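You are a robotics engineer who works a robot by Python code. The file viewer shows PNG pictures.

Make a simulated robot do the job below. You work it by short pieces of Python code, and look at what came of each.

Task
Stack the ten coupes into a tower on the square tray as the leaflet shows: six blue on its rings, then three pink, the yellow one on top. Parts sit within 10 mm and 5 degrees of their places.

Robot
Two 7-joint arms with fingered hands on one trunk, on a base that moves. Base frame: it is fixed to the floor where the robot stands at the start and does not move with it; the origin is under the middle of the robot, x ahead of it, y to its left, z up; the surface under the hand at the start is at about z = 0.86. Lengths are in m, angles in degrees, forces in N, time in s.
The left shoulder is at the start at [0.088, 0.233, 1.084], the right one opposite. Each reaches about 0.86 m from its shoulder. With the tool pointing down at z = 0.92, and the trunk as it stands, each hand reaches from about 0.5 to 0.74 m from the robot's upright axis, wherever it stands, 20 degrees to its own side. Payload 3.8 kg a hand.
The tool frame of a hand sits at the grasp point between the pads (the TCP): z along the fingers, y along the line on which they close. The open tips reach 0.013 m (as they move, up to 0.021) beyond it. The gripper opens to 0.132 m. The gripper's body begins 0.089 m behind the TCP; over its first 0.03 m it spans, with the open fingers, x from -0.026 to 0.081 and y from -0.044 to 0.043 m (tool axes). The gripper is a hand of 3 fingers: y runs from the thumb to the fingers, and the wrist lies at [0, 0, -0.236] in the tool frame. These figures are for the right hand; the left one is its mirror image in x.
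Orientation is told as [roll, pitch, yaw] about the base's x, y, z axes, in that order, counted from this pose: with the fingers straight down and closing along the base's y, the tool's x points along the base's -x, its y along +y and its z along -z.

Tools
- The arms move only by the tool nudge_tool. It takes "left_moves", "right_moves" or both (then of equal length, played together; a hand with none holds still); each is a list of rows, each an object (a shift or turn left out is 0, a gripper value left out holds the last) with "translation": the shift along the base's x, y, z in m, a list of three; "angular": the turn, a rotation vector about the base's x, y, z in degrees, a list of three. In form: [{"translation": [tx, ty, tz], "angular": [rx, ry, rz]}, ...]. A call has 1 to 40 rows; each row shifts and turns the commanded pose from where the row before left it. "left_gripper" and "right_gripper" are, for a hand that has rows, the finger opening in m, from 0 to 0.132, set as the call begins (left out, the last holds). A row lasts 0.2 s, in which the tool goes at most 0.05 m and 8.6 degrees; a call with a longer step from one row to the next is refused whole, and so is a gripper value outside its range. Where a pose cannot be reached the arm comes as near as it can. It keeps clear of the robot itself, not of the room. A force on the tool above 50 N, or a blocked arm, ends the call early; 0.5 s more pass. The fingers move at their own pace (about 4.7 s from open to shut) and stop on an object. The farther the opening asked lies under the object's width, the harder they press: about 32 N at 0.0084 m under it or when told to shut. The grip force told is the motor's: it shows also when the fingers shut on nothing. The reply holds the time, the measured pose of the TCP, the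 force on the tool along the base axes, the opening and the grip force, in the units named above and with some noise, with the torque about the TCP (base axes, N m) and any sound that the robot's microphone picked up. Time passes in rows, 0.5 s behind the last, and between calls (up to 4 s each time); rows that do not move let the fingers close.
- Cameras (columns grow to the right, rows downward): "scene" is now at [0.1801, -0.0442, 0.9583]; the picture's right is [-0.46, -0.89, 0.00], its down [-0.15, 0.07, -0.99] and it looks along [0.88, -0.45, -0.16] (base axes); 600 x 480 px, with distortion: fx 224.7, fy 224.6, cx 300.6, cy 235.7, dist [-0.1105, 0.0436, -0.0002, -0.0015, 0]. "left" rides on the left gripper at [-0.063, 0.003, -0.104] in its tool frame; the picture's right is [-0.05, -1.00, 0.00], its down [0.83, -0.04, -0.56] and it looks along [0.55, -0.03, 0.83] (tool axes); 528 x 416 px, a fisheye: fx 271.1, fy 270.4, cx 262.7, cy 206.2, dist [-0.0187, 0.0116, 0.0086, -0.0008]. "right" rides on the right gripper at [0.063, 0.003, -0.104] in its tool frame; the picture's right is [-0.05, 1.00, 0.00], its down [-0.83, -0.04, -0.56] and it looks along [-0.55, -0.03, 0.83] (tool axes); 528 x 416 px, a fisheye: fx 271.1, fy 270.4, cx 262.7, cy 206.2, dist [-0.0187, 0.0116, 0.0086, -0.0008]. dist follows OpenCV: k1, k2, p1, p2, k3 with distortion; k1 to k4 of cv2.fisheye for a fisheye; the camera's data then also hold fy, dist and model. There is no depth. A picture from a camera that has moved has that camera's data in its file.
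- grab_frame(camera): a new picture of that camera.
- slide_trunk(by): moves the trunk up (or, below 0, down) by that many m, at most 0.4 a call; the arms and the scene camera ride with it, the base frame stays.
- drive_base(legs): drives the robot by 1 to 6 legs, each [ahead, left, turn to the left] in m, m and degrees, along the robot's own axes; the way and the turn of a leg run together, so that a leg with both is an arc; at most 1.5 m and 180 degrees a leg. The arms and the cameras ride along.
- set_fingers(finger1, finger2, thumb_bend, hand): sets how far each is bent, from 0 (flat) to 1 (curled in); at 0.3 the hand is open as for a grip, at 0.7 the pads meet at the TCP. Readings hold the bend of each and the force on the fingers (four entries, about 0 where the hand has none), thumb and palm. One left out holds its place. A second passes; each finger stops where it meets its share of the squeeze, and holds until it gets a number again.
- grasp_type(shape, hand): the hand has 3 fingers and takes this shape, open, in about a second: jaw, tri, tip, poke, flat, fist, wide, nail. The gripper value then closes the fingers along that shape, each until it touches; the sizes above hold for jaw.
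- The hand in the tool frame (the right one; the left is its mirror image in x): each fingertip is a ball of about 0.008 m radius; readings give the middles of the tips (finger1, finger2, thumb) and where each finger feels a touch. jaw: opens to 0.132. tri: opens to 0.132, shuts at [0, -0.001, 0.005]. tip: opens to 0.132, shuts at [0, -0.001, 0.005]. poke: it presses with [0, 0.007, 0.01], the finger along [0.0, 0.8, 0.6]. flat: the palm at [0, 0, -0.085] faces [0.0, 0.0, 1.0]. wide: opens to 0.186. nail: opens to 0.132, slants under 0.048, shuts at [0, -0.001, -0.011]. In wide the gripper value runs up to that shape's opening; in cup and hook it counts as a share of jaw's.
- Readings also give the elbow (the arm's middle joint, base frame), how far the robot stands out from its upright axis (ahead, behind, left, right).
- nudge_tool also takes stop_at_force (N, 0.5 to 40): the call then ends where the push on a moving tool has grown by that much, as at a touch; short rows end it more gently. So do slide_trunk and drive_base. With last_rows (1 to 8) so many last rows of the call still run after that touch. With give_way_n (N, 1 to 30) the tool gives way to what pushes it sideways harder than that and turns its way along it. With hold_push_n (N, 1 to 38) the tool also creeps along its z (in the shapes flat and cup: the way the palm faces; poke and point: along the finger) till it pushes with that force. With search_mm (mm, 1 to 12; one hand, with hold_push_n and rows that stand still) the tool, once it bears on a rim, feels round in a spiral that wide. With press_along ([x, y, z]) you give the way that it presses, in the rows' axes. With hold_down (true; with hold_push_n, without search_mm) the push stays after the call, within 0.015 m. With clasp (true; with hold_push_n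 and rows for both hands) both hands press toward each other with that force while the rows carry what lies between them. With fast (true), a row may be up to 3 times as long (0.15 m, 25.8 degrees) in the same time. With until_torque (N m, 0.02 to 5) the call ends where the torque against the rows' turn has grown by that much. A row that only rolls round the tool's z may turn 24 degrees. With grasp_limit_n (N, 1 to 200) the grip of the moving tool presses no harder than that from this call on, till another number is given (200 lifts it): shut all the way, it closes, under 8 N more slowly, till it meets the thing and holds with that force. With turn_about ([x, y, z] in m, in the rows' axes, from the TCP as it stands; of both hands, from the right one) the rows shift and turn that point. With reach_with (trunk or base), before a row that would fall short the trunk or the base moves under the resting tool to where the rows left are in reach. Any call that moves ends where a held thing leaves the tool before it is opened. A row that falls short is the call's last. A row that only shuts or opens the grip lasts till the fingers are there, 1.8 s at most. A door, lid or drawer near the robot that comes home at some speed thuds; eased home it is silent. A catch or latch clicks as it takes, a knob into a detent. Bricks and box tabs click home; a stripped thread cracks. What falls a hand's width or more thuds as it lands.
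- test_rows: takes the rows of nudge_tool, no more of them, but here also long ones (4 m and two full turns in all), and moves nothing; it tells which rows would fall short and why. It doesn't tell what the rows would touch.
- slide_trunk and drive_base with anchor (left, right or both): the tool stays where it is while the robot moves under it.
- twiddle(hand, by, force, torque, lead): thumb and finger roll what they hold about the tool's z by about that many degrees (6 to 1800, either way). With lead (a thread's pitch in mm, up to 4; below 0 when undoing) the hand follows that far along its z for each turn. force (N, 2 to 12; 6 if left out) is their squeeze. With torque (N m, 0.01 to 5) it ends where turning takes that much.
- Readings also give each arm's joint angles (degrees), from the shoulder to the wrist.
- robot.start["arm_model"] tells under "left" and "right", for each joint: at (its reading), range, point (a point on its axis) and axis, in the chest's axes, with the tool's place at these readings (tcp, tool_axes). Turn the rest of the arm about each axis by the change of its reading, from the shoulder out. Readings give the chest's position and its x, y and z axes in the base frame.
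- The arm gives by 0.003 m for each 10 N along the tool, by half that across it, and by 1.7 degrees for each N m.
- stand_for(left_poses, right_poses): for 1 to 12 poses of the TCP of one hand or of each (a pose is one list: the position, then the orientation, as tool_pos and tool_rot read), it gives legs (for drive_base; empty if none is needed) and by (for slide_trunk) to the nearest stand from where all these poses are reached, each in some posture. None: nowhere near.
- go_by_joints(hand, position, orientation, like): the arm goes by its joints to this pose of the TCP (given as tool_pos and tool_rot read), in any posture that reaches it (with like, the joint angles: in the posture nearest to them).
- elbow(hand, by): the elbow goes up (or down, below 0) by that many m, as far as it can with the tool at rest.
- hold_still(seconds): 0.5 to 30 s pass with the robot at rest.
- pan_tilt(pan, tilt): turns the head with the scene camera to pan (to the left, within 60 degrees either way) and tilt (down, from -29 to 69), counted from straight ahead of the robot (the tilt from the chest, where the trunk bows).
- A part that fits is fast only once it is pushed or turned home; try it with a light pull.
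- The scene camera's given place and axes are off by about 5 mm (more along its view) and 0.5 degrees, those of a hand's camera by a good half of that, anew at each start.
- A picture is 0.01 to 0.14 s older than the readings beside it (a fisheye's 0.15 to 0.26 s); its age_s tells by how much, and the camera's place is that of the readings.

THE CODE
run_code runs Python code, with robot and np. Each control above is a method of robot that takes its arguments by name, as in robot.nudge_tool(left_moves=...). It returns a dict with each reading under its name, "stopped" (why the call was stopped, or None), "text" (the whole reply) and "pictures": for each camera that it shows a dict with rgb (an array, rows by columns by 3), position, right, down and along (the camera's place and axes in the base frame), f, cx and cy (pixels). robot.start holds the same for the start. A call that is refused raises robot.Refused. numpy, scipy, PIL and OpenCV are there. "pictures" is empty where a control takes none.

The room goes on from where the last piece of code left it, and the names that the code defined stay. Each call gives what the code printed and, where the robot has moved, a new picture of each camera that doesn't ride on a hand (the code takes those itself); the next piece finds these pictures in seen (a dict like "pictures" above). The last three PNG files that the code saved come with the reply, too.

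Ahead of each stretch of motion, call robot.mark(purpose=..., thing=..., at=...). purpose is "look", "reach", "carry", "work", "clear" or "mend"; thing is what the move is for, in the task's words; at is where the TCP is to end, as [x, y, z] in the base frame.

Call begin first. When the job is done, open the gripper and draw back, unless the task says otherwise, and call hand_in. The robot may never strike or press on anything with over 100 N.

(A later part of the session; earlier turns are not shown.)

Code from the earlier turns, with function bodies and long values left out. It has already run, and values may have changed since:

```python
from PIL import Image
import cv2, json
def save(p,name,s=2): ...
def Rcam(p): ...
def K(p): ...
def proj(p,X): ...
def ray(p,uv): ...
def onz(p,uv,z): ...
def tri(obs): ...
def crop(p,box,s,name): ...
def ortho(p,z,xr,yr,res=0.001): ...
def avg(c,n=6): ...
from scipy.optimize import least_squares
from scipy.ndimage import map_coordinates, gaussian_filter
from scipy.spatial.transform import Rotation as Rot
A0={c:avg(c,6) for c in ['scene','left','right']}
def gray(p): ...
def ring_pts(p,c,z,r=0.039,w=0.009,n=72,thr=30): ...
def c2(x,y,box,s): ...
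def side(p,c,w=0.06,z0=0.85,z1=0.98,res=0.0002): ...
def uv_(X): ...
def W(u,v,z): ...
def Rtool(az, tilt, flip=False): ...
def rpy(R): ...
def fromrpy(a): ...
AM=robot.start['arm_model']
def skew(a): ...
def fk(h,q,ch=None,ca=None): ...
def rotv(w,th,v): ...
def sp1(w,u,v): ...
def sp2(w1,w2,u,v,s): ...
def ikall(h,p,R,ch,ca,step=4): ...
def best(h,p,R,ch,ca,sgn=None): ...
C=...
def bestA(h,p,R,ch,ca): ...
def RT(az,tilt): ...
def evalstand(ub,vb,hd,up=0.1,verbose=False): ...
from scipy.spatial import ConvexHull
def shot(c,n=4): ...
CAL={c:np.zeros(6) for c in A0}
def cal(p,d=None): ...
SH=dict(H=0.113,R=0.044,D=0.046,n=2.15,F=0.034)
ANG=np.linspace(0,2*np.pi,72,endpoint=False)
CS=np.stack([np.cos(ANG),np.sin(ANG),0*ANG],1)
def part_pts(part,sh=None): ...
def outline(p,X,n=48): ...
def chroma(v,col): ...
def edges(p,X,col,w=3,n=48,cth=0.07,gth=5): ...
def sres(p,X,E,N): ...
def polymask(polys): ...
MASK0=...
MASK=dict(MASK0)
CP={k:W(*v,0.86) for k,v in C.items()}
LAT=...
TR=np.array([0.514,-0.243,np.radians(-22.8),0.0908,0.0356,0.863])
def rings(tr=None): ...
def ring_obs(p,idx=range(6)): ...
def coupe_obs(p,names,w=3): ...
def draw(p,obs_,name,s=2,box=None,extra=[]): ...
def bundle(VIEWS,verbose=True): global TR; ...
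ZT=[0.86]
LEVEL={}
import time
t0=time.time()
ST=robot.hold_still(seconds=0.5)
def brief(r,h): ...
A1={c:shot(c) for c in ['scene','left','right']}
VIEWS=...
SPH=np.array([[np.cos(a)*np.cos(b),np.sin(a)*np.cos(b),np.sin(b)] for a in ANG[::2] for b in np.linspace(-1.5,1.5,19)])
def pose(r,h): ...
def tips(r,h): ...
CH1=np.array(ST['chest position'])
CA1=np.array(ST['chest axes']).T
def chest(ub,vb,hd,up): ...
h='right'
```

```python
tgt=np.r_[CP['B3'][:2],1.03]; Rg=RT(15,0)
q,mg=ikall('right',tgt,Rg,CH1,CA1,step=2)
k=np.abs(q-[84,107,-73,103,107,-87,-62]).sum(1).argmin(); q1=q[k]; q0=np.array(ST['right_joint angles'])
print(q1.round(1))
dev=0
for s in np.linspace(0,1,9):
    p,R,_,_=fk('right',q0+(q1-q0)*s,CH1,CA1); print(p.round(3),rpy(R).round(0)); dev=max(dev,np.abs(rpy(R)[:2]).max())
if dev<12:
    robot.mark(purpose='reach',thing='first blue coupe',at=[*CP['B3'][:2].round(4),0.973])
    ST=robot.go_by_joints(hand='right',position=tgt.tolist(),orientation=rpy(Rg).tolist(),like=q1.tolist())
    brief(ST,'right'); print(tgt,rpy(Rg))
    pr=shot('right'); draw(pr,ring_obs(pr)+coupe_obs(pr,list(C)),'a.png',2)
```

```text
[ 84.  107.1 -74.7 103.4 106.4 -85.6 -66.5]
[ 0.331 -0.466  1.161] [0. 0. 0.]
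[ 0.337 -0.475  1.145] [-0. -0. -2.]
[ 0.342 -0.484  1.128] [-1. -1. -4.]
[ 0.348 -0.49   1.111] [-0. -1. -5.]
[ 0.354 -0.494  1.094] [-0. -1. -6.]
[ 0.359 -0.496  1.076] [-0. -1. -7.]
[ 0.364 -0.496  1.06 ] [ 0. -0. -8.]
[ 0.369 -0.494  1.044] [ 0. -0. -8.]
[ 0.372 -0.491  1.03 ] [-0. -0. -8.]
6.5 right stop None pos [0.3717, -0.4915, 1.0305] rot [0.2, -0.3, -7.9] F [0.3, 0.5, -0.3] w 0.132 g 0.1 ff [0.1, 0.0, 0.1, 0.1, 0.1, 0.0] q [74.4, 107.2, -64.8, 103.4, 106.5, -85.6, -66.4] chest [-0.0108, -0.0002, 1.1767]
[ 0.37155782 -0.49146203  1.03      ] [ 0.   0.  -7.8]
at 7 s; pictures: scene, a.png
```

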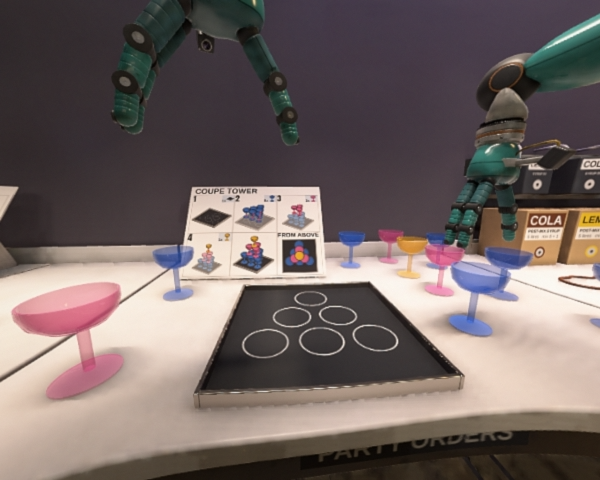

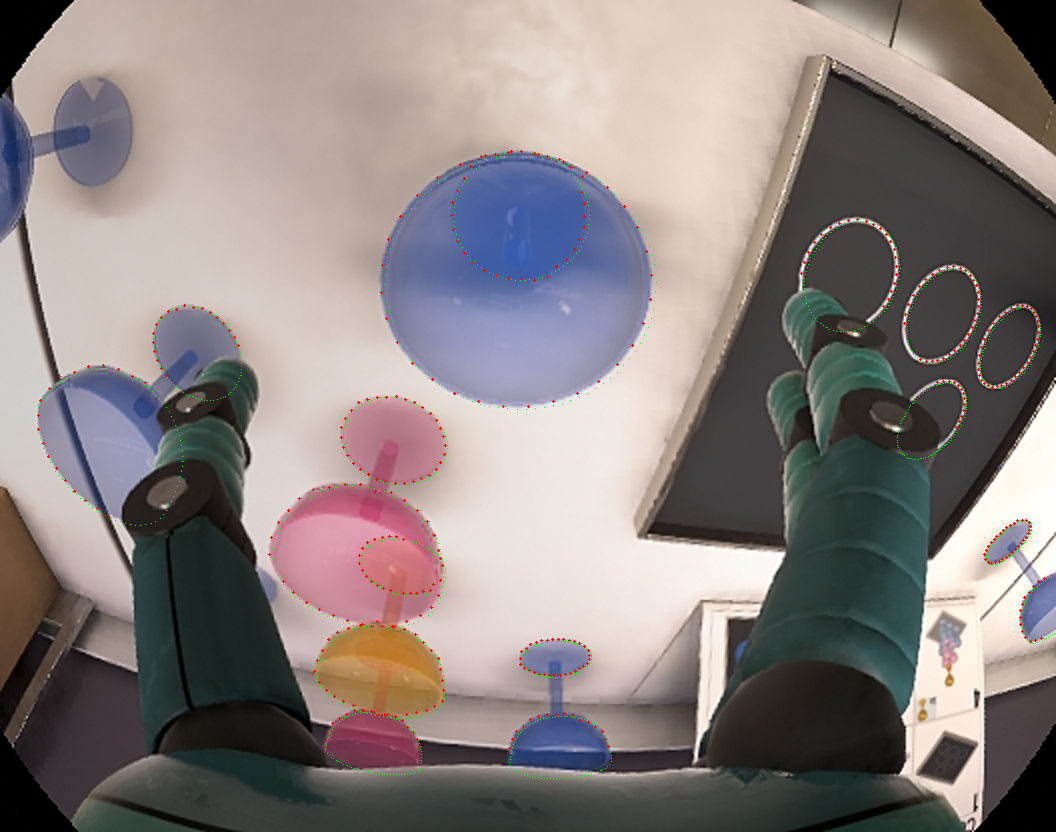

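```python
from scipy.spatial.transform import Slerp
CMD={'right':(tgt.copy(),Rg.copy()),'left':pose(ST,'left')}
def mkpath(p0,R0_,wps,R1=None,rad=0.04,vmax=0.2,acc=0.35,dec=0.25,rspan=(0,1),wmax=35):
    P=[np.array(p0,float)]+[np.array(w,float) for w in wps]
    pts=[P[0]]
    for i in range(1,len(P)-1):
        a,b,c=P[i-1:i+2]; la=np.linalg.norm(a-b); lc=np.linalg.norm(c-b)
        rr=rad[i-1] if np.ndim(rad) else rad
        ra=min(rr,la*(0.95 if i==1 else 0.5)); rc=min(rr,lc*(0.95 if i==len(P)-2 else 0.5))
        s=b+(a-b)/la*ra; e=b+(c-b)/lc*rc
        pts+=[(1-t)**2*s+2*t*(1-t)*b+t*t*e for t in np.linspace(0,1,15)]
    pts.append(P[-1]); pts=np.array(pts)
    s=np.r_[0,np.cumsum(np.linalg.norm(np.diff(pts,axis=0),axis=1)+1e-9)]; Ln=s[-1]
    R1=R0_ if R1 is None else R1; rv=Rot.from_matrix(R1@R0_.T).as_rotvec(degrees=True)
    ss=np.linspace(0,Ln,801); sm=(ss[1:]+ss[:-1])/2
    def fr(x):
        t=np.clip((x/Ln-rspan[0])/(rspan[1]-rspan[0]),0,1); return 0.5*t+0.5*t*t*(3-2*t)
    v=np.minimum(vmax,np.minimum(np.sqrt(2*acc*sm),np.sqrt(2*dec*(Ln-sm))))
    dt=np.maximum(np.diff(ss)/v,np.diff(fr(ss))*np.linalg.norm(rv)/wmax)
    T=np.r_[0,np.cumsum(dt)]; n=max(1,int(np.ceil(T[-1]/0.2)))
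    sk=np.interp(np.linspace(0,T[-1],n+1),T,ss)
    Q=np.stack([np.interp(sk,s,pts[:,i]) for i in range(3)],1); F=fr(sk)
    rows=[{'translation':(Q[i+1]-Q[i]).tolist(),'angular':(rv*(F[i+1]-F[i])).tolist()} for i in range(n)]
    return rows,Q,[Rot.from_rotvec(rv*f,degrees=True).as_matrix()@R0_ for f in F]
STILL={'translation':[0,0,0]}
def go(h,wps,R1=None,grip=None,still=0,kw={},other=None,**pk):
    global ST
    rows,Q,Rs=mkpath(*CMD[h],wps,R1,**pk); rows=rows+[STILL]*still
    a={h+'_moves':rows}
    if other:
        o='left' if h=='right' else 'right'; ro,Qo,Ro=mkpath(*CMD[o],other['wps'],other.get('R1'),**other.get('pk',{}))
        n=max(len(ro),len(rows)); a={h+'_moves':rows+[STILL]*(n-len(rows)),o+'_moves':ro+[STILL]*(n-len(ro))}
    t=robot.test_rows(**a)
    if 'every row is in reach' not in t['text']: raise Exception(t['text'])
    if grip is not None: a[h+'_gripper']=grip
    if other and other.get('grip') is not None: a[o+'_gripper']=other['grip']
    ST=robot.nudge_tool(**a,**kw)
    CMD[h]=(Q[-1],Rs[-1]) if not ST['stopped'] else pose(ST,h)
    if other: CMD[o]=(Qo[-1],Ro[-1]) if not ST['stopped'] else pose(ST,o); brief(ST,o)
    brief(ST,h); p,R=pose(ST,h)
    print('   err mm',((p-Q[-1])*1000).round(1),'deg',Rot.from_matrix(R@Rs[-1].T).as_rotvec(degrees=True).round(2),'rows',len(rows))
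    if ST['stopped'] and 'stop_at_force' not in kw: raise Exception('stopped')
    return ST
VIEWS.append((pr,ring_obs(pr)+coupe_obs(pr,list(C),2.5))); bundle(VIEWS)
go('right',[np.r_[CP['B3'][:2],0.972]],grip=0.102,other=dict(wps=[[0.49,0.25,1.15]],R1=RT(0,0),grip=0.11))
print(ST['right_fingertips'],ST['right_bend'],ST['pictures'].keys())
pr=shot('right'); ps=shot('scene')
draw(pr,coupe_obs(pr,['B3']),'a.png',2,extra=[t+SPH*0.008 for t in tips(ST,'right')])
draw(ps,coupe_obs(ps,['B3']),'b.png',6,(420,190,560,350))
```

```text
rms 0.614 3457
scene [-1.  -0.7 -1.6] [-0.45  0.16 -0.26] +- [1.7 2.  1.9]
left [-0.7  0.5  1.5] [-0.13 -0.16  0.21] +- [1.8 1.9 1.9]
right [ 3.5 -2.7 -3.5] [ 0.38 -0.07  0.16] +- [1.5 1.7 1.9]
tray [ 0.5089 -0.2412 -0.4036  0.0898  0.0352  0.8649] [0.0017 0.0017 0.0027 0.0001 0.0001 0.002 ]
{'H': 0.1124, 'R': 0.0439, 'D': 0.0422, 'n': 2.503, 'F': 0.0344} table 0.8592
B1 [ 0.7666 -0.0074  0.8592] [0.7096 0.2903] [0.0022 0.0022]
B2 [ 0.7745 -0.5386  0.8592] [ 0.9227 -0.1964] [0.0018 0.002 ]
B3 [ 0.3674 -0.4911  0.8592] [ 0.529  -0.3103] [0.0015 0.0015]
B4 [ 0.3992 -0.7118  0.8592] [ 0.6439 -0.5015] [0.0017 0.0016]
B5 [ 0.2385 -0.726   0.8592] [ 0.5012 -0.5769] [0.0016 0.0015]
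B6 [ 0.6159 -0.7981  0.8592] [ 0.877 -0.497] [0.0021 0.0025]
P1 [0.5405 0.0935 0.8592] [0.462  0.2957] [0.0022 0.0019]
P2 [ 0.4918 -0.5993  0.8592] [ 0.6856 -0.3619] [0.0016 0.0016]
P3 [ 0.7508 -0.7041  0.8592] [ 0.965  -0.3581] [0.0019 0.002 ]
Y [ 0.6119 -0.6364  0.8592] [ 0.8107 -0.3496] [0.0017 0.0018]
9.4 left stop None pos [0.4869, 0.2488, 1.1516] rot [-0.2, 0.0, -22.7] F [-0.1, -0.9, -0.2] w 0.1111 g 0.0 ff [0.0, 0.0, 0.1, 0.1, 0.1, 0.0] q [108.4, 67.7, -71.9, 86.2, -71.6, 104.1, -67.6] chest [-0.011, -0.0005, 1.1775]
    {"left joints allow a turn about the tool's z of": [100.0, -250.0], "right joints allow a turn about the tool's z of": [230.0, -100.0]}
9.4 right stop None pos [0.3665, -0.4911, 0.9714] rot [0.2, -0.3, -7.9] F [0.5, -0.2, 0.7] w 0.1002 g 0.0 ff [0.0, 0.0, 0.0, 0.0, 0.1, 0.0] q [69.0, 106.2, -68.7, 105.9, 103.7, -76.4, -65.4] chest [-0.011, -0.0005, 1.1775]
    {"left joints allow a turn about the tool's z of": [100.0, -250.0], "right joints allow a turn about the tool's z of": [230.0, -100.0]}
   err mm [-0.9 -0.  -0.6] deg [ 0.16 -0.32 -0.1 ] rows 5
[[0.0116, 0.0589, 0.005], [-0.0118, 0.0587, 0.0039], [0.0, -0.0596, 0.0044]] [0.39, 0.39, 0.4] dict_keys([])
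at 9 s; pictures: scene, a.png, b.png
```

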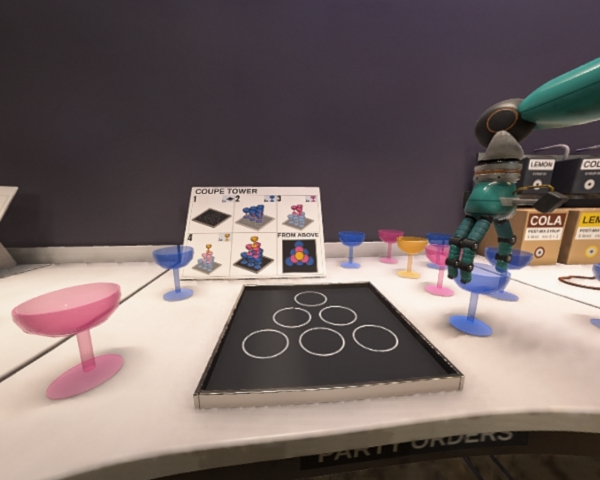

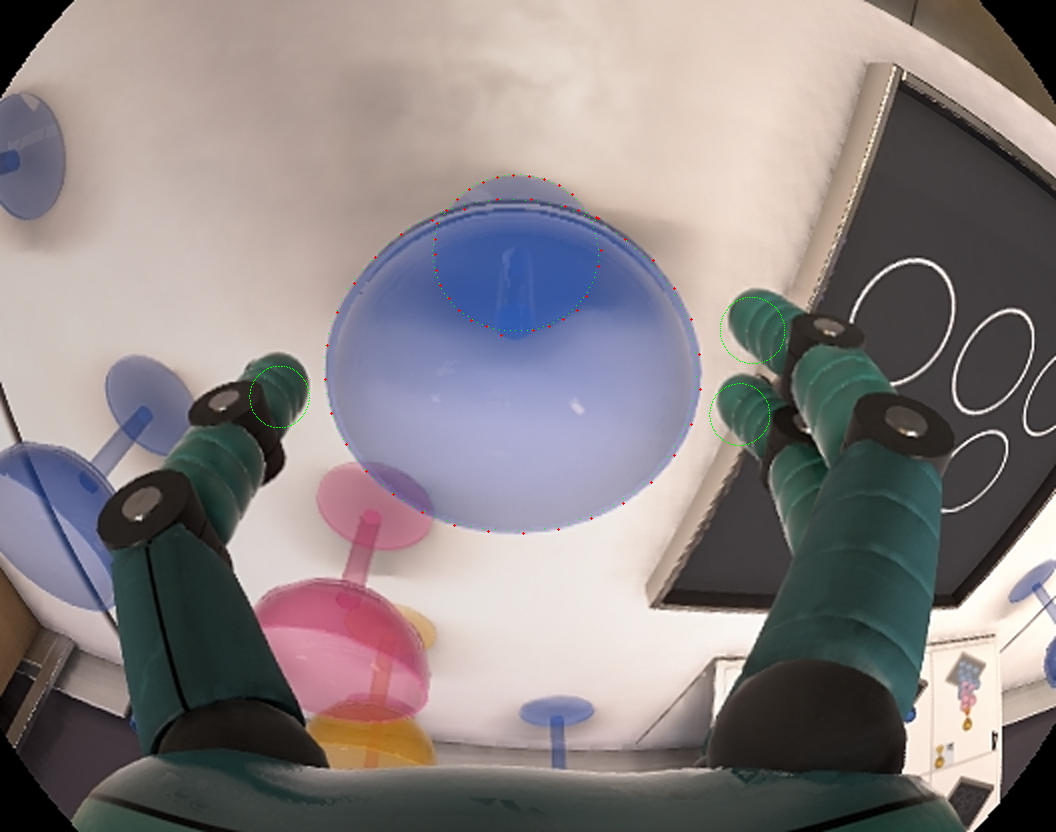

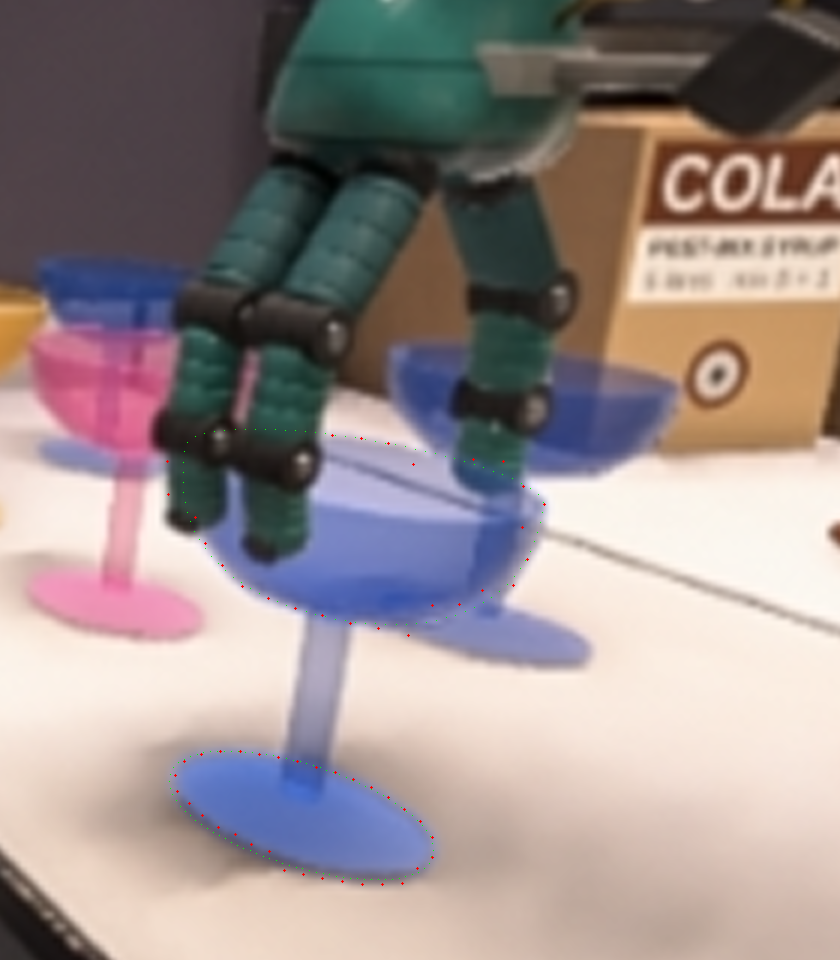

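```python
VIEWS.pop()
ST=robot.hold_still(seconds=0.5); brief(ST,'right')
def handmask(p):
    im=cv2.GaussianBlur(np.asarray(p['rgb']).astype(np.float32),(0,0),1.5)
    m=((im[...,1]>im[...,0]*1.15+3)&(im[...,1]>im[...,2]*0.92)).astype(np.uint8)
    m=cv2.morphologyEx(m,cv2.MORPH_OPEN,np.ones((3,3),np.uint8))
    m=cv2.morphologyEx(m,cv2.MORPH_CLOSE,cv2.getStructuringElement(cv2.MORPH_ELLIPSE,(41,41)))
    return cv2.dilate(m,np.ones((11,11),np.uint8))>0
def observe(p,names,ridx=range(6),w=2.5):
    MASK[p['cam']]=handmask(p); return (p,ring_obs(p,ridx)+coupe_obs(p,names,w))
A2={c:shot(c) for c in ['scene','left','right']}
VIEWS+= [observe(A2[c],list(C)) for c in ['left','right']]
bundle(VIEWS)
CT={'left':[],'right':[]}
def addct(r,p):
    h=p['cam']; t,R=pose(r,h); CT[h].append((R.T@(p['position']-t),R.T@Rcam(p)))
for h in CT: addct(robot.start,A0[h]); addct(ST,A2[h]); print([(c[0]*1000).round(1) for c in CT[h]])
draw(*VIEWS[-1],'a.png',2,extra=[t+SPH*0.008 for t in tips(ST,'right')])
draw(*VIEWS[-2],'b.png',2,extra=[t+SPH*0.008 for t in tips(ST,'left')])
draw(A2['scene'],[],'c.png',6,(420,190,560,350),extra=[t+SPH*0.008 for t in tips(ST,'right')])
```

```text
9.9 right stop None pos [0.3666, -0.4911, 0.9714] rot [0.2, -0.3, -7.9] F [0.3, 0.1, 0.2] w 0.1002 g 0.1 ff [0.0, 0.1, 0.0, 0.0, 0.1, 0.0] q [69.1, 106.2, -68.7, 105.9, 103.7, -76.4, -65.4] chest [-0.011, -0.0005, 1.1775]
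    {'left_mean force': [-0.14, -0.01, -0.31], 'right_mean force': [-0.4, -0.09, -0.12]}
rms 0.617 3510
scene [-3.2 -2.   2.6] [-0.45 -0.04 -0.29] +- [1.4 2.  1.3]
left [-1.2 -3.1 -1.6] [-0.12 -0.11  0.06] +- [1.1 1.4 1.7]
right [4.6 1.7 0.4] [ 0.32  0.03 -0.01] +- [1.3 1.5 1.8]
tray [ 0.5141 -0.2399 -0.4006  0.0896  0.0352  0.8656] [0.001  0.001  0.0014 0.0001 0.     0.002 ]
{'H': 0.1123, 'R': 0.0437, 'D': 0.0421, 'n': 2.5433, 'F': 0.0343} table 0.8599
B1 [ 0.7706 -0.0055  0.8599] [0.7125 0.2935] [0.0011 0.001 ]
B2 [ 0.7803 -0.5359  0.8599] [ 0.927  -0.1916] [0.0012 0.001 ]
B3 [ 0.3735 -0.4898  0.8599] [ 0.5341 -0.3068] [0.0012 0.0012]
B4 [ 0.406  -0.7099  0.8599] [ 0.6493 -0.4971] [0.0013 0.0013]
B5 [ 0.2458 -0.7242  0.8599] [ 0.5072 -0.5724] [0.0014 0.0014]
B6 [ 0.6227 -0.7954  0.8599] [ 0.8823 -0.492 ] [0.0017 0.002 ]
P1 [0.5446 0.0947 0.8599] [0.4653 0.2984] [0.0011 0.0011]
P2 [ 0.498  -0.5973  0.8599] [ 0.6906 -0.3577] [0.0012 0.0011]
P3 [ 0.7568 -0.7011  0.8599] [ 0.9694 -0.353 ] [0.0014 0.0011]
Y [ 0.6183 -0.6342  0.8599] [ 0.8158 -0.3451] [0.0012 0.0011]
[array([ -64.4,    2.9, -104.7]), array([ -63.2,    3.8, -103.1])]
[array([  63. ,    4.8, -104.2]), array([  60. ,    4. , -104.9])]
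at 10 s; pictures: scene, a.png, b.png, c.png
```

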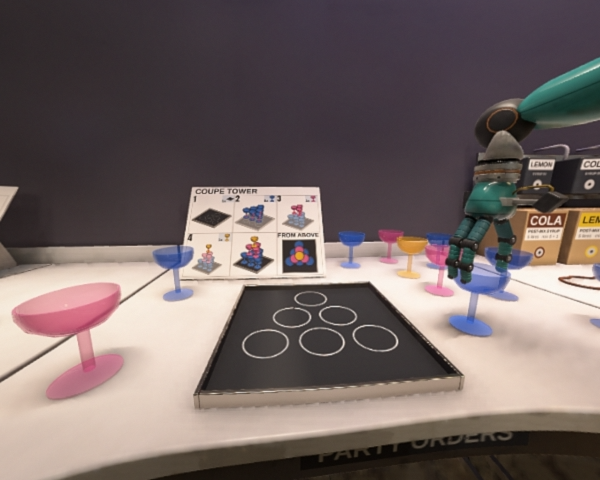

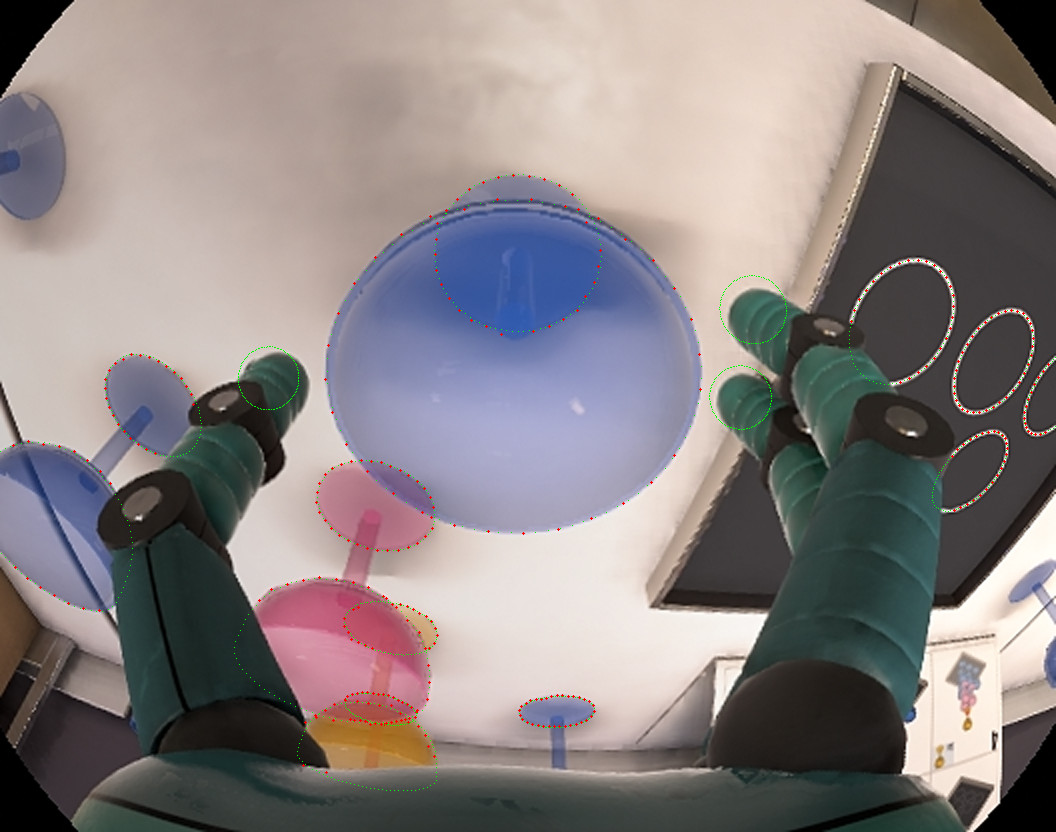

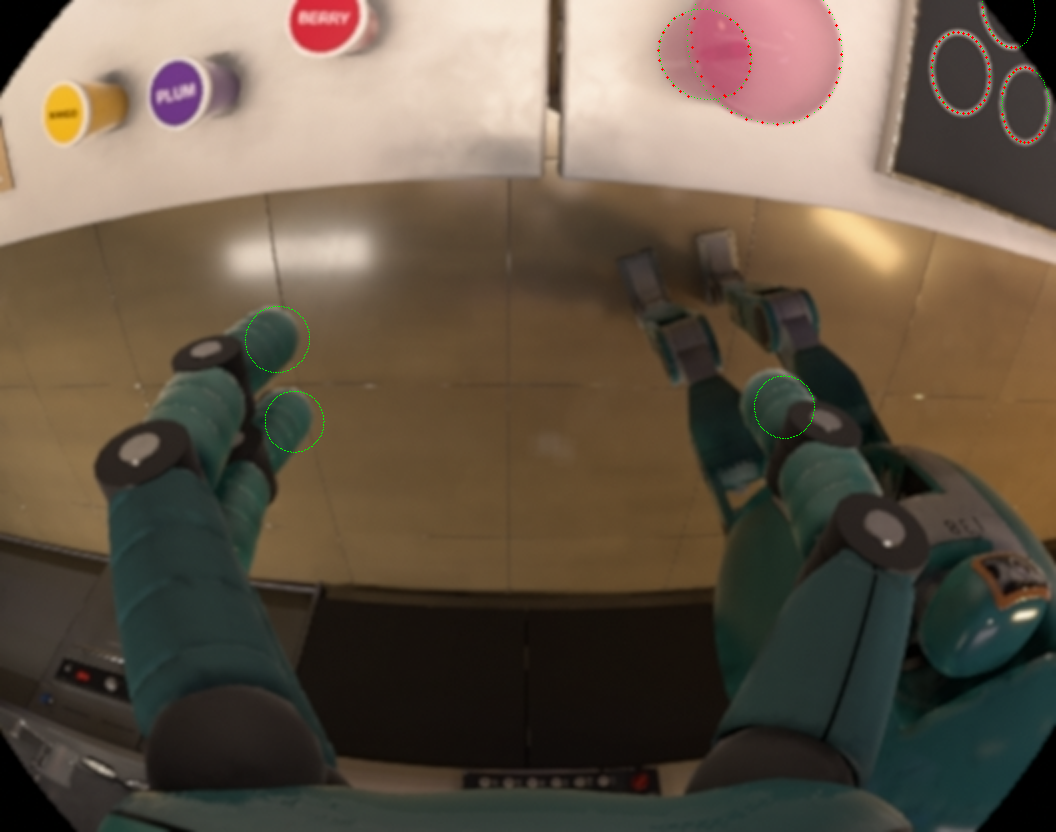

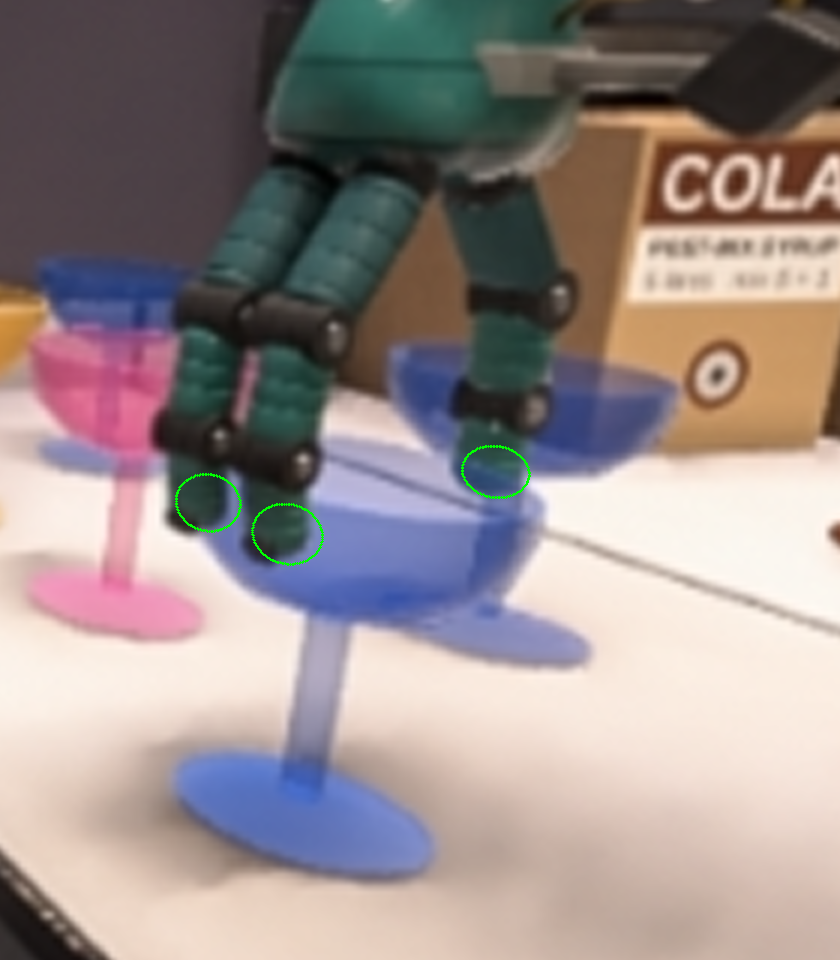

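```python
def pnp(view,prior=None):
    p,o=view; pp={a:part_pts(a) for a in ['bowl','foot']}
    def f(d):
        q=cal(p,d); res=[]
        for part,k,E,N in o:
            r_=sres(q,rings()[k]+CS*TR[4],E,N)/0.3 if part=='ring' else sres(q,pp[part]+CP[k],E,N)/0.6
            res.append(np.sign(r_)*np.sqrt(np.log1p(r_**2)))
        if prior is not None: res.append((d-CAL[p['cam']])/np.repeat(prior,3))
        return np.concatenate(res)
    s=least_squares(f,CAL[p['cam']],x_scale=1e-3,diff_step=None,max_nfev=30)
    return s.x
LOG=[(VIEWS[2],robot.start['right_tool_pos'],robot.start['right_tool_rot']),(VIEWS[5],[0.3304,-0.4653,1.1606],[0,0.1,-0.1]),(VIEWS[7],ST['right_tool_pos'],ST['right_tool_rot']),
(VIEWS[1],robot.start['left_tool_pos'],robot.start['left_tool_rot']),(VIEWS[4],[0.4326,-0.0768,1.1603],[0,0,-0.1]),(VIEWS[6],ST['left_tool_pos'],ST['left_tool_rot'])]
def showlog(LOG):
  Rref={}
  for v,t,a in LOG:
    p=v[0]; d=pnp(v); q=cal(p,d); R=fromrpy(a); Rc=R.T@Rcam(q); Rref.setdefault(p['cam'],Rc)
    print(p['cam'],'vs cam',(d[:3]*1000).round(1),np.degrees(d[3:]).round(2),' vs tool',(R.T@(q['position']-t)*1000).round(1),Rot.from_matrix(Rc@Rref[p['cam']].T).as_rotvec(degrees=True).round(2))
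showlog(LOG)
for v in (VIEWS[0],VIEWS[3]): d=pnp(v); print((d[:3]*1000).round(1),np.degrees(d[3:]).round(2))
for h in CT:
    p,R,_,_=fk(h,ST[h+'_joint angles'],np.array(ST['chest position']),np.array(ST['chest axes']).T); print(p.round(4),rpy(R).round(2),ST[h+'_tool_pos'],ST[h+'_tool_rot'])
```

```text
right vs cam [3.8 2.6 0.8] [0.29 0.06 0.01]  vs tool [  60.3    8.5 -105. ] [0. 0. 0.]
right vs cam [ 5.1  0.9 -0.1] [ 0.37  0.02 -0.02]  vs tool [  58.6    8.5 -105.8] [ 0.    0.04 -0.02]
right vs cam [4.9 1.6 0.5] [ 0.3   0.01 -0.01]  vs tool [  58.2    8.8 -105.4] [-0.01  0.07  0.1 ]
left vs cam [-1.2 -3.1 -1.2] [-0.25 -0.19  0.04]  vs tool [ -67.6    4.2 -104. ] [0. 0. 0.]
left vs cam [-1.  -3.5 -2.3] [-0.12 -0.07  0.02]  vs tool [ -67.6    3.9 -104.7] [ 0.03  0.1  -0.1 ]
left vs cam [-0.3 -2.5 -3. ] [-0.05 -0.31  0.08]  vs tool [ -66.9    4.4 -104.2] [-0.07 -0.08 -0.04]
[-3.3 -1.7  2.6] [-0.43 -0.02 -0.29]
[-3.1 -2.3  2.6] [-0.48 -0.04 -0.3 ]
[0.4864 0.2475 1.1504] [ -0.23   0.13 -22.7 ] [0.487, 0.2484, 1.1514] [-0.2, 0.0, -22.7]
[ 0.3672 -0.4909  0.9723] [ 0.21 -0.25 -7.96] [0.3666, -0.4911, 0.9714] [0.2, -0.3, -7.9]
at 10 s; pictures: none, as the robot has not moved
```

```python
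CIT={}
for h,pos in [('right',[0.0613,0.0071,-0.1053]),('left',[-0.0652,0.0025,-0.1043])]:
    Rs=[fromrpy(a).T@Rcam(cal(v[0],pnp(v))) for v,t,a in LOG if v[0]['cam']==h]
    CIT[h]=(np.array(pos),Rot.from_matrix(Rs).mean().as_matrix())
def settool(p,t,R):
    h=p['cam']; p.setdefault('given',(p['position'].copy(),Rcam(p))); p['tool']=(np.array(t),R)
    p['position']=t+R@CIT[h][0]; p['right'],p['down'],p['along']=(R@CIT[h][1]).T
for v,t,a in LOG: settool(v[0],np.array(t),fromrpy(a))
for h in CIT: CAL[h]=np.zeros(6)
def shot(c,n=4):
    p=avg(c,n); p['cam']=c
    if c in CIT: settool(p,*pose(ST,c))
    return p
def bundle(VIEWS,verbose=True):
    global TR
    names=sorted({k for p,o in VIEWS for part,k,E,N in o if part!='ring'}); cams=['scene','left','right']; shk=list(SH)
    x0=np.r_[np.concatenate([CAL[c] for c in cams]),TR,[SH[k] for k in shk],ZT[0],np.concatenate([CP[k][:2] for k in names]),np.concatenate([pnp(v,(0.002,0.003))-CAL[v[0]['cam']] for v in VIEWS])]
    o1=30+2*len(names)
    def zof(k,tr,sh,zt): return zt if k in C else tr[5]-0.0003+LEVEL[k]*sh['H']
    def fv(x,i):
        p,o=VIEWS[i]; tr=x[18:24]; sh=dict(zip(shk,x[24:29])); pp={a:part_pts(a,sh) for a in ['bowl','foot']}
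        j=cams.index(p['cam']); dv=x[o1+6*i:o1+6*i+6]; q=cal(p,x[6*j:6*j+6]+dv); res=[]
        for part,k,E,N in o:
            if part=='ring': r_=sres(q,rings(tr)[k]+CS*tr[4],E,N)/0.3
            else:
                m=30+2*names.index(k); r_=sres(q,pp[part]+[x[m],x[m+1],zof(k,tr,sh,x[29])],E,N)/0.6
            res.append(np.sign(r_)*np.sqrt(np.log1p(r_**2)))
        res.append(dv/np.array([0.0005]*3+[0.001]*3))
        return np.concatenate(res)
    sg=np.array([0.005,0.005,0.008]+[0.009]*3+([0.0005]*3+[0.003]*3)*2)
    def f(x): return np.concatenate([fv(x,i) for i in range(len(VIEWS))]+[x[:18]/sg])
    lens=[len(fv(x0,i)) for i in range(len(VIEWS))]; off=np.r_[0,np.cumsum(lens)]
    def jac(x):
        J=np.zeros((off[-1]+18,len(x)))
        for i,(p,o) in enumerate(VIEWS):
            j=cams.index(p['cam']); f0=fv(x,i)
            cols=list(range(6*j,6*j+6))+list(range(18,30))+[30+2*names.index(k)+a for k in {k for part,k,E,N in o if part!='ring'} for a in (0,1)]+list(range(o1+6*i,o1+6*i+6))
            for c in cols:
                y=x.copy(); y[c]+=1e-6; J[off[i]:off[i+1],c]=(fv(y,i)-f0)/1e-6
        J[off[-1]:,:18]=np.diag(1/sg); return J
    s=least_squares(f,x0,jac,x_scale='jac',max_nfev=10); x=s.x
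    for j,c in enumerate(cams): CAL[c]=x[6*j:6*j+6]
    TR=x[18:24]; SH.update(zip(shk,x[24:29])); ZT[0]=x[29]
    for i,k in enumerate(names): CP[k]=np.r_[x[30+2*i:32+2*i],zof(k,TR,SH,x[29])]
    if verbose:
        print('rms',np.sqrt(np.mean(s.fun**2)).round(3),len(s.fun))
        for j,c in enumerate(cams): print(c,(CAL[c][:3]*1000).round(1),np.degrees(CAL[c][3:]).round(2))
        print('tray',TR.round(4),{k:round(float(v),4) for k,v in SH.items()},'table',round(x[29],4))
        print({k:CP[k][:2].round(4).tolist() for k in names})
        print('view shifts',[(Rcam(p)@x[o1+6*i:o1+6*i+3]*1000).round(1).tolist() for i,(p,o) in enumerate(VIEWS)])
bundle(VIEWS)
def fit_xy(p,k,ws=(4,2.5),freez=False):
    # place of an upright coupe as this one picture sees it
    MASK[p['cam']]=handmask(p); q=cal(p); c=CP[k].copy()
    for w in ws:
        o=[(part_pts(a),*edges(q,part_pts(a)+c,k[0],w=w,n=64)) for a in ['bowl','foot']]
        n=3 if freez else 2
        s=least_squares(lambda d:np.concatenate([sres(q,X+c+np.r_[d,[0]*(3-n)]/1000,E,N) for X,E,N in o if len(E)]),np.zeros(n),loss='cauchy',f_scale=0.6)
        c[:n]+=s.x/1000
    return c
c=fit_xy(A2['right'],'B3'); print(c,fit_xy(A2['right'],'B3',freez=True))
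DEP=0.007
d=c+[0,0,SH['H']-DEP]-pose(ST,'right')[0]; print(d)
assert np.linalg.norm(d)<0.012
go('right',[CMD['right'][0]+d])
ST=robot.nudge_tool(right_moves=[STILL]*3,right_gripper=0.0,grasp_limit_n=6); print(ST['text'])
pr=shot('right'); ps=shot('scene')
draw(pr,coupe_obs(pr,['B3']),'a.png',2,extra=[t+SPH*0.008 for t in tips(ST,'right')])
draw(ps,coupe_obs(ps,['B3']),'b.png',6,(420,190,560,350),extra=[t+SPH*0.008 for t in tips(ST,'right')])
```

```text
rms 0.601 3510
scene [-0.7 -1.8  1.2] [-0.45 -0.07 -0.29]
left [-0. -0. -0.] [-0.06  0.02 -0.03]
right [0.2 0.1 0. ] [ 0.    0.02 -0.03]
tray [ 0.5115 -0.241  -0.3998  0.0896  0.0351  0.8658] {'H': 0.1122, 'R': 0.0437, 'D': 0.0422, 'n': 2.533, 'F': 0.0343} table 0.8602
{'B1': [0.7677, -0.0067], 'B2': [0.7777, -0.5366], 'B3': [0.3712, -0.4908], 'B4': [0.4038, -0.7107], 'B5': [0.2437, -0.7252], 'B6': [0.6203, -0.7958], 'P1': [0.5419, 0.0933], 'P2': [0.4956, -0.5982], 'P3': [0.7545, -0.7018], 'Y': [0.6158, -0.635]}
view shifts [[0.0, 0.1, -0.1], [0.0, 0.2, -0.3], [-1.1, 0.0, -0.3], [0.0, -0.1, 0.2], [-0.2, -0.0, 0.3], [0.3, 0.0, 0.3], [0.1, -0.3, -0.1], [0.9, 0.0, 0.0]]
[ 0.37020981 -0.49069419  0.86015318] [ 0.37013604 -0.49067625  0.86028159]
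[ 0.00360981  0.00040581 -0.00603716]
10.5 right stop None pos [0.3714, -0.4906, 0.9663] rot [0.2, -0.3, -7.9] F [-0.4, 0.2, -0.7] w 0.1002 g 0.1 ff [0.1, 0.0, 0.0, 0.0, 0.0, 0.0] q [68.7, 105.4, -68.8, 105.4, 103.2, -75.9, -65.3] chest [-0.0109, -0.0005, 1.1775]
    {"right joints allow a turn about the tool's z of": [230.0, -100.0]}
   err mm [0.4 0.1 0.3] deg [ 0.16 -0.32 -0.1 ] rows 2
t: 12.5
left_tool_pos: [0.4869, 0.2483, 1.1513]
left_tool_rot: [-0.2, 0.0, -22.7]
left_force: [-0.5, -0.7, -0.2]
left_mean force: [-0.01, 0.03, 0.06]
left_wrist_torque: [-0.01, -0.03, 0.02]
left_gripper_width: 0.1111
left_grasp_force: 0.1
left_shape: jaw
left_bend: [0.37, 0.37, 0.36]
left_finger forces: [0.0, 0.0, 0.0, 0.0, 0.0, 0.0]
left_fingertips: [[-0.0117, 0.062, 0.0061], [0.0122, 0.0617, 0.0059], [-0.0005, -0.0642, 0.0038]]
left_joint angles: [108.5, 67.6, -72.0, 86.1, -71.6, 104.1, -67.5]
left_elbow: [0.2625, 0.4298, 1.3103]
right_tool_pos: [0.3712, -0.4905, 0.9664]
right_tool_rot: [0.2, -0.3, -7.9]
right_force: [0.2, -0.2, 0.1]
right_mean force: [-0.03, 0.01, 0.04]
right_wrist_torque: [0.0, 0.01, -0.05]
right_gripper_width: 0.0778
right_grasp_force: 6.5
right_shape: jaw
right_bend: [0.47, 0.47, 0.46]
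right_finger forces: [3.1, 3.0, 0.0, 0.1, 6.0, 0.0]
right_fingertips: [[0.012, 0.0457, 0.0053], [-0.0124, 0.0457, 0.0045], [0.0004, -0.0496, 0.0038]]
right_touch: [[0.0103, 0.0395, 0.0039], [-0.0104, 0.04, 0.0043], [0.0012, -0.0448, -0.0029]]
right_joint angles: [68.7, 105.4, -68.8, 105.4, 103.2, -75.8, -65.3]
right_elbow: [0.0826, -0.5495, 1.2675]
right joints allow a turn about the tool's z of: [230.0, -100.0]
trunk travel left (down, up): [-0.474, 0.008]
robot x, y, heading: [0.0015, 0.0023, 0.3]
stands out: [0.573, 0.28, 0.501, 0.617]
chest position: [-0.011, -0.0005, 1.1775]
chest axes: [[0.9871, 0.0, -0.1603], [0.0, 1.0, 0.0], [0.1603, 0.0, 0.9871]]
head pan, tilt: [-27.3, 9.4]
at 13 s; pictures: scene, a.png, b.png
```

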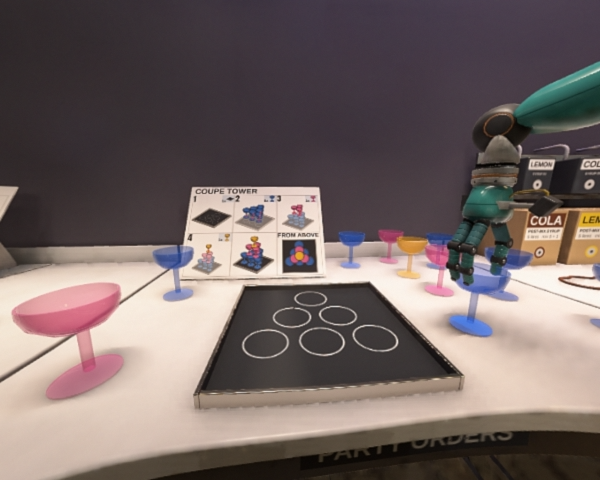

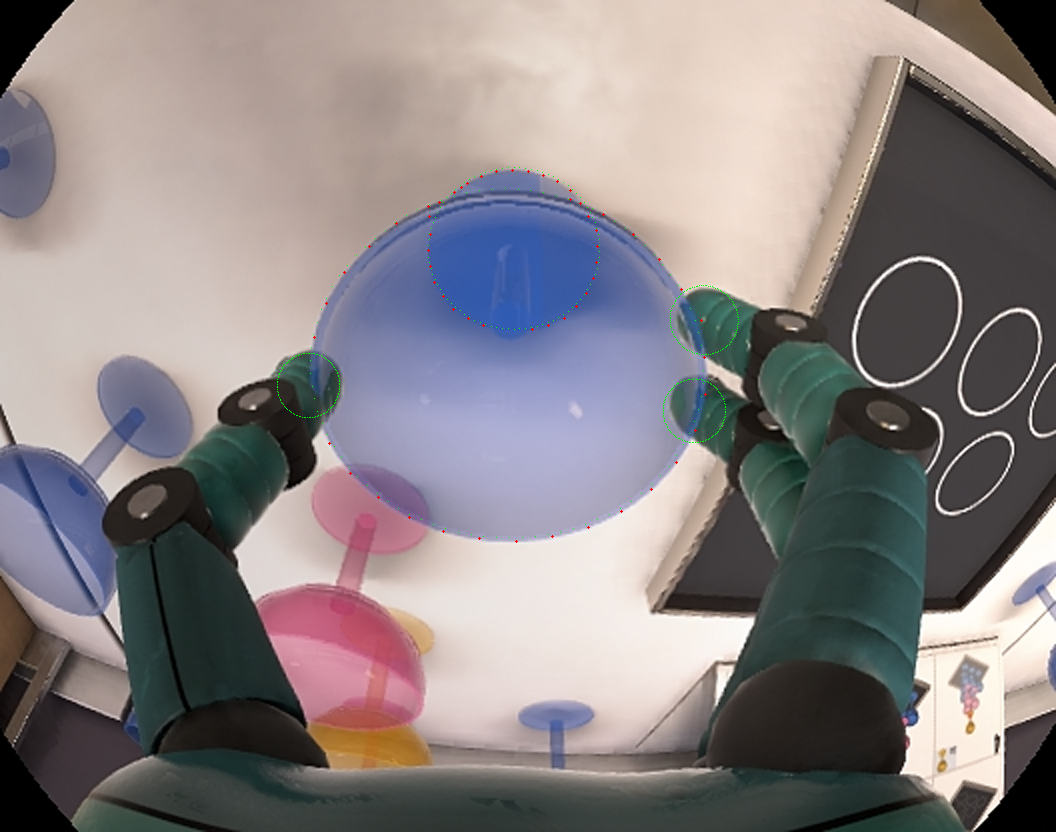

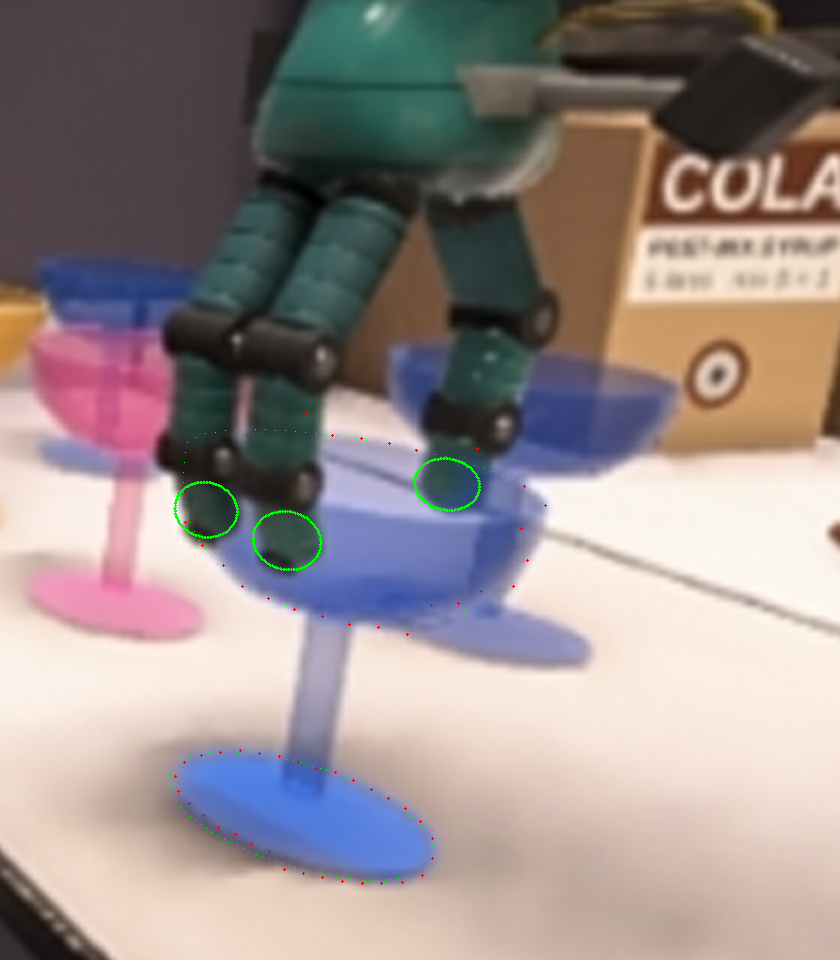

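```python
def fit_held(p,col,c0,ws=(5,3,2),other=None):
    MASK[p['cam']]=None; q=cal(p); x=np.r_[c0*1000,0,0]; hm=np.array([0,0,0.1])
    def T(a,x): return Rot.from_rotvec([x[3],x[4],0],degrees=True).apply(part_pts(a)-hm)+hm+x[:3]/1000
    for w in ws:
        o=[(a,*edges(q,T(a,x),col,w=w,n=72,cth=0.05,gth=3)) for a in ['bowl','foot']]
        s=least_squares(lambda x:np.concatenate([sres(q,T(a,x),E,N) for a,E,N in o if len(E)]+[x[3:]*0.05]),x,loss='cauchy',f_scale=0.5); x=s.x
    Rm=Rot.from_rotvec([x[3],x[4],0],degrees=True)
    foot=Rm.apply(-hm)+hm+x[:3]/1000; rim=Rm.apply([0,0,SH['H']]-hm)+hm+x[:3]/1000
    t,R=p['tool']
    print('held: foot',foot.round(4),'rim',rim.round(4),'tilt',x[3:].round(2),'in tool foot',(R.T@(foot-t)*1000).round(1),'rim',(R.T@(rim-t)*1000).round(1),'n',[len(e[1]) for e in o],'mad',np.median(np.abs(s.fun)).round(2))
    return dict(foot=foot,rim=rim,tilt=x[3:],obs=[(a,None,E,N) for a,E,N in o],X=[T(a,x) for a in ['bowl','foot']],ft=R.T@(foot-t),rt=R.T@(rim-t))
HG=fit_held(pr,'B',CP['B3'])
def spots(sp=0.091):
    tr=TR.copy(); tr[3]=sp; return rings(tr)
def tcp_for(footpos,R,ft): return footpos-R@ft
Rp=RT(22.8,0); tp=tcp_for(spots()[5],Rp,HG['ft'])
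robot.mark(purpose='carry',thing='first blue coupe',at=tp.round(4).tolist())
p0=CMD['right'][0]
go('right',[p0+[0,0,0.055],np.r_[tp[:2],p0[2]+0.055],tp+[0,0,0.008]],R1=Rp,rad=0.035,still=2,rspan=(0.1,0.85))
print(ST['right_fingertips'])
pr=shot('right'); ps=shot('scene'); t,R=pr['tool']
HH=fit_held(pr,'B',t+R@HG['ft'])
ONT=[k for k in C if k!='B3']
v=observe(pr,ONT); d=pnp(v,(0.002,0.002)); print('view shift',((cal(pr,d)['position']-cal(pr)['position'])*1000).round(1),np.degrees(d[3:]).round(2))
draw(pr,v[1]+HH['obs'],'a.png',3,extra=HH['X'])
draw(ps,ring_obs(ps),'b.png',5,(220,170,420,370),extra=HH['X'])
```

```text
held: foot [ 0.3721 -0.4911  0.861 ] rim [ 0.3714 -0.4904  0.9733] tilt [-0.37 -0.38] in tool foot [ -0.5  -0.9 105.4] rim [-0.2  0.1 -6.8] n [67, 69] mad 0.24
15.6 right stop None pos [0.6097, -0.2828, 0.9799] rot [0.2, 0.0, -0.2] F [0.7, 0.0, -0.4] w 0.0778 g 6.4 ff [3.0, 3.1, 0.1, 0.1, 6.1, 0.0] q [89.9, 49.4, -66.8, 54.4, 88.7, -93.4, -66.0] chest [-0.0112, -0.0006, 1.1776]
    {'left_mean force': [-0.12, 0.15, 0.43], 'right_mean force': [-0.15, 0.13, -0.86], 'right_touch': [[0.0097, 0.0397, 0.004], [-0.01, 0.0403, 0.0041], [0.0003, -0.0435, -0.0027]], "right joints allow a turn about the tool's z of": [230.0, -100.0]}
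   err mm [ 1.9 -1.7  0.7] deg [ 0.2 -0.  -0.2] rows 15
[[0.012, 0.0457, 0.0053], [-0.0124, 0.0457, 0.0045], [0.0004, -0.0496, 0.0038]]
held: foot [ 0.6098 -0.2834  0.8747] rim [ 0.6102 -0.2828  0.9869] tilt [-0.31  0.22] in tool foot [ -0.1  -1.  105.2] rim [-0.5 -0.  -7. ] n [68, 60] mad 0.33
view shift [-1.2  0.5 -1.8] [-0.23 -0.11 -0.06]
at 16 s; pictures: scene, a.png, b.png
```

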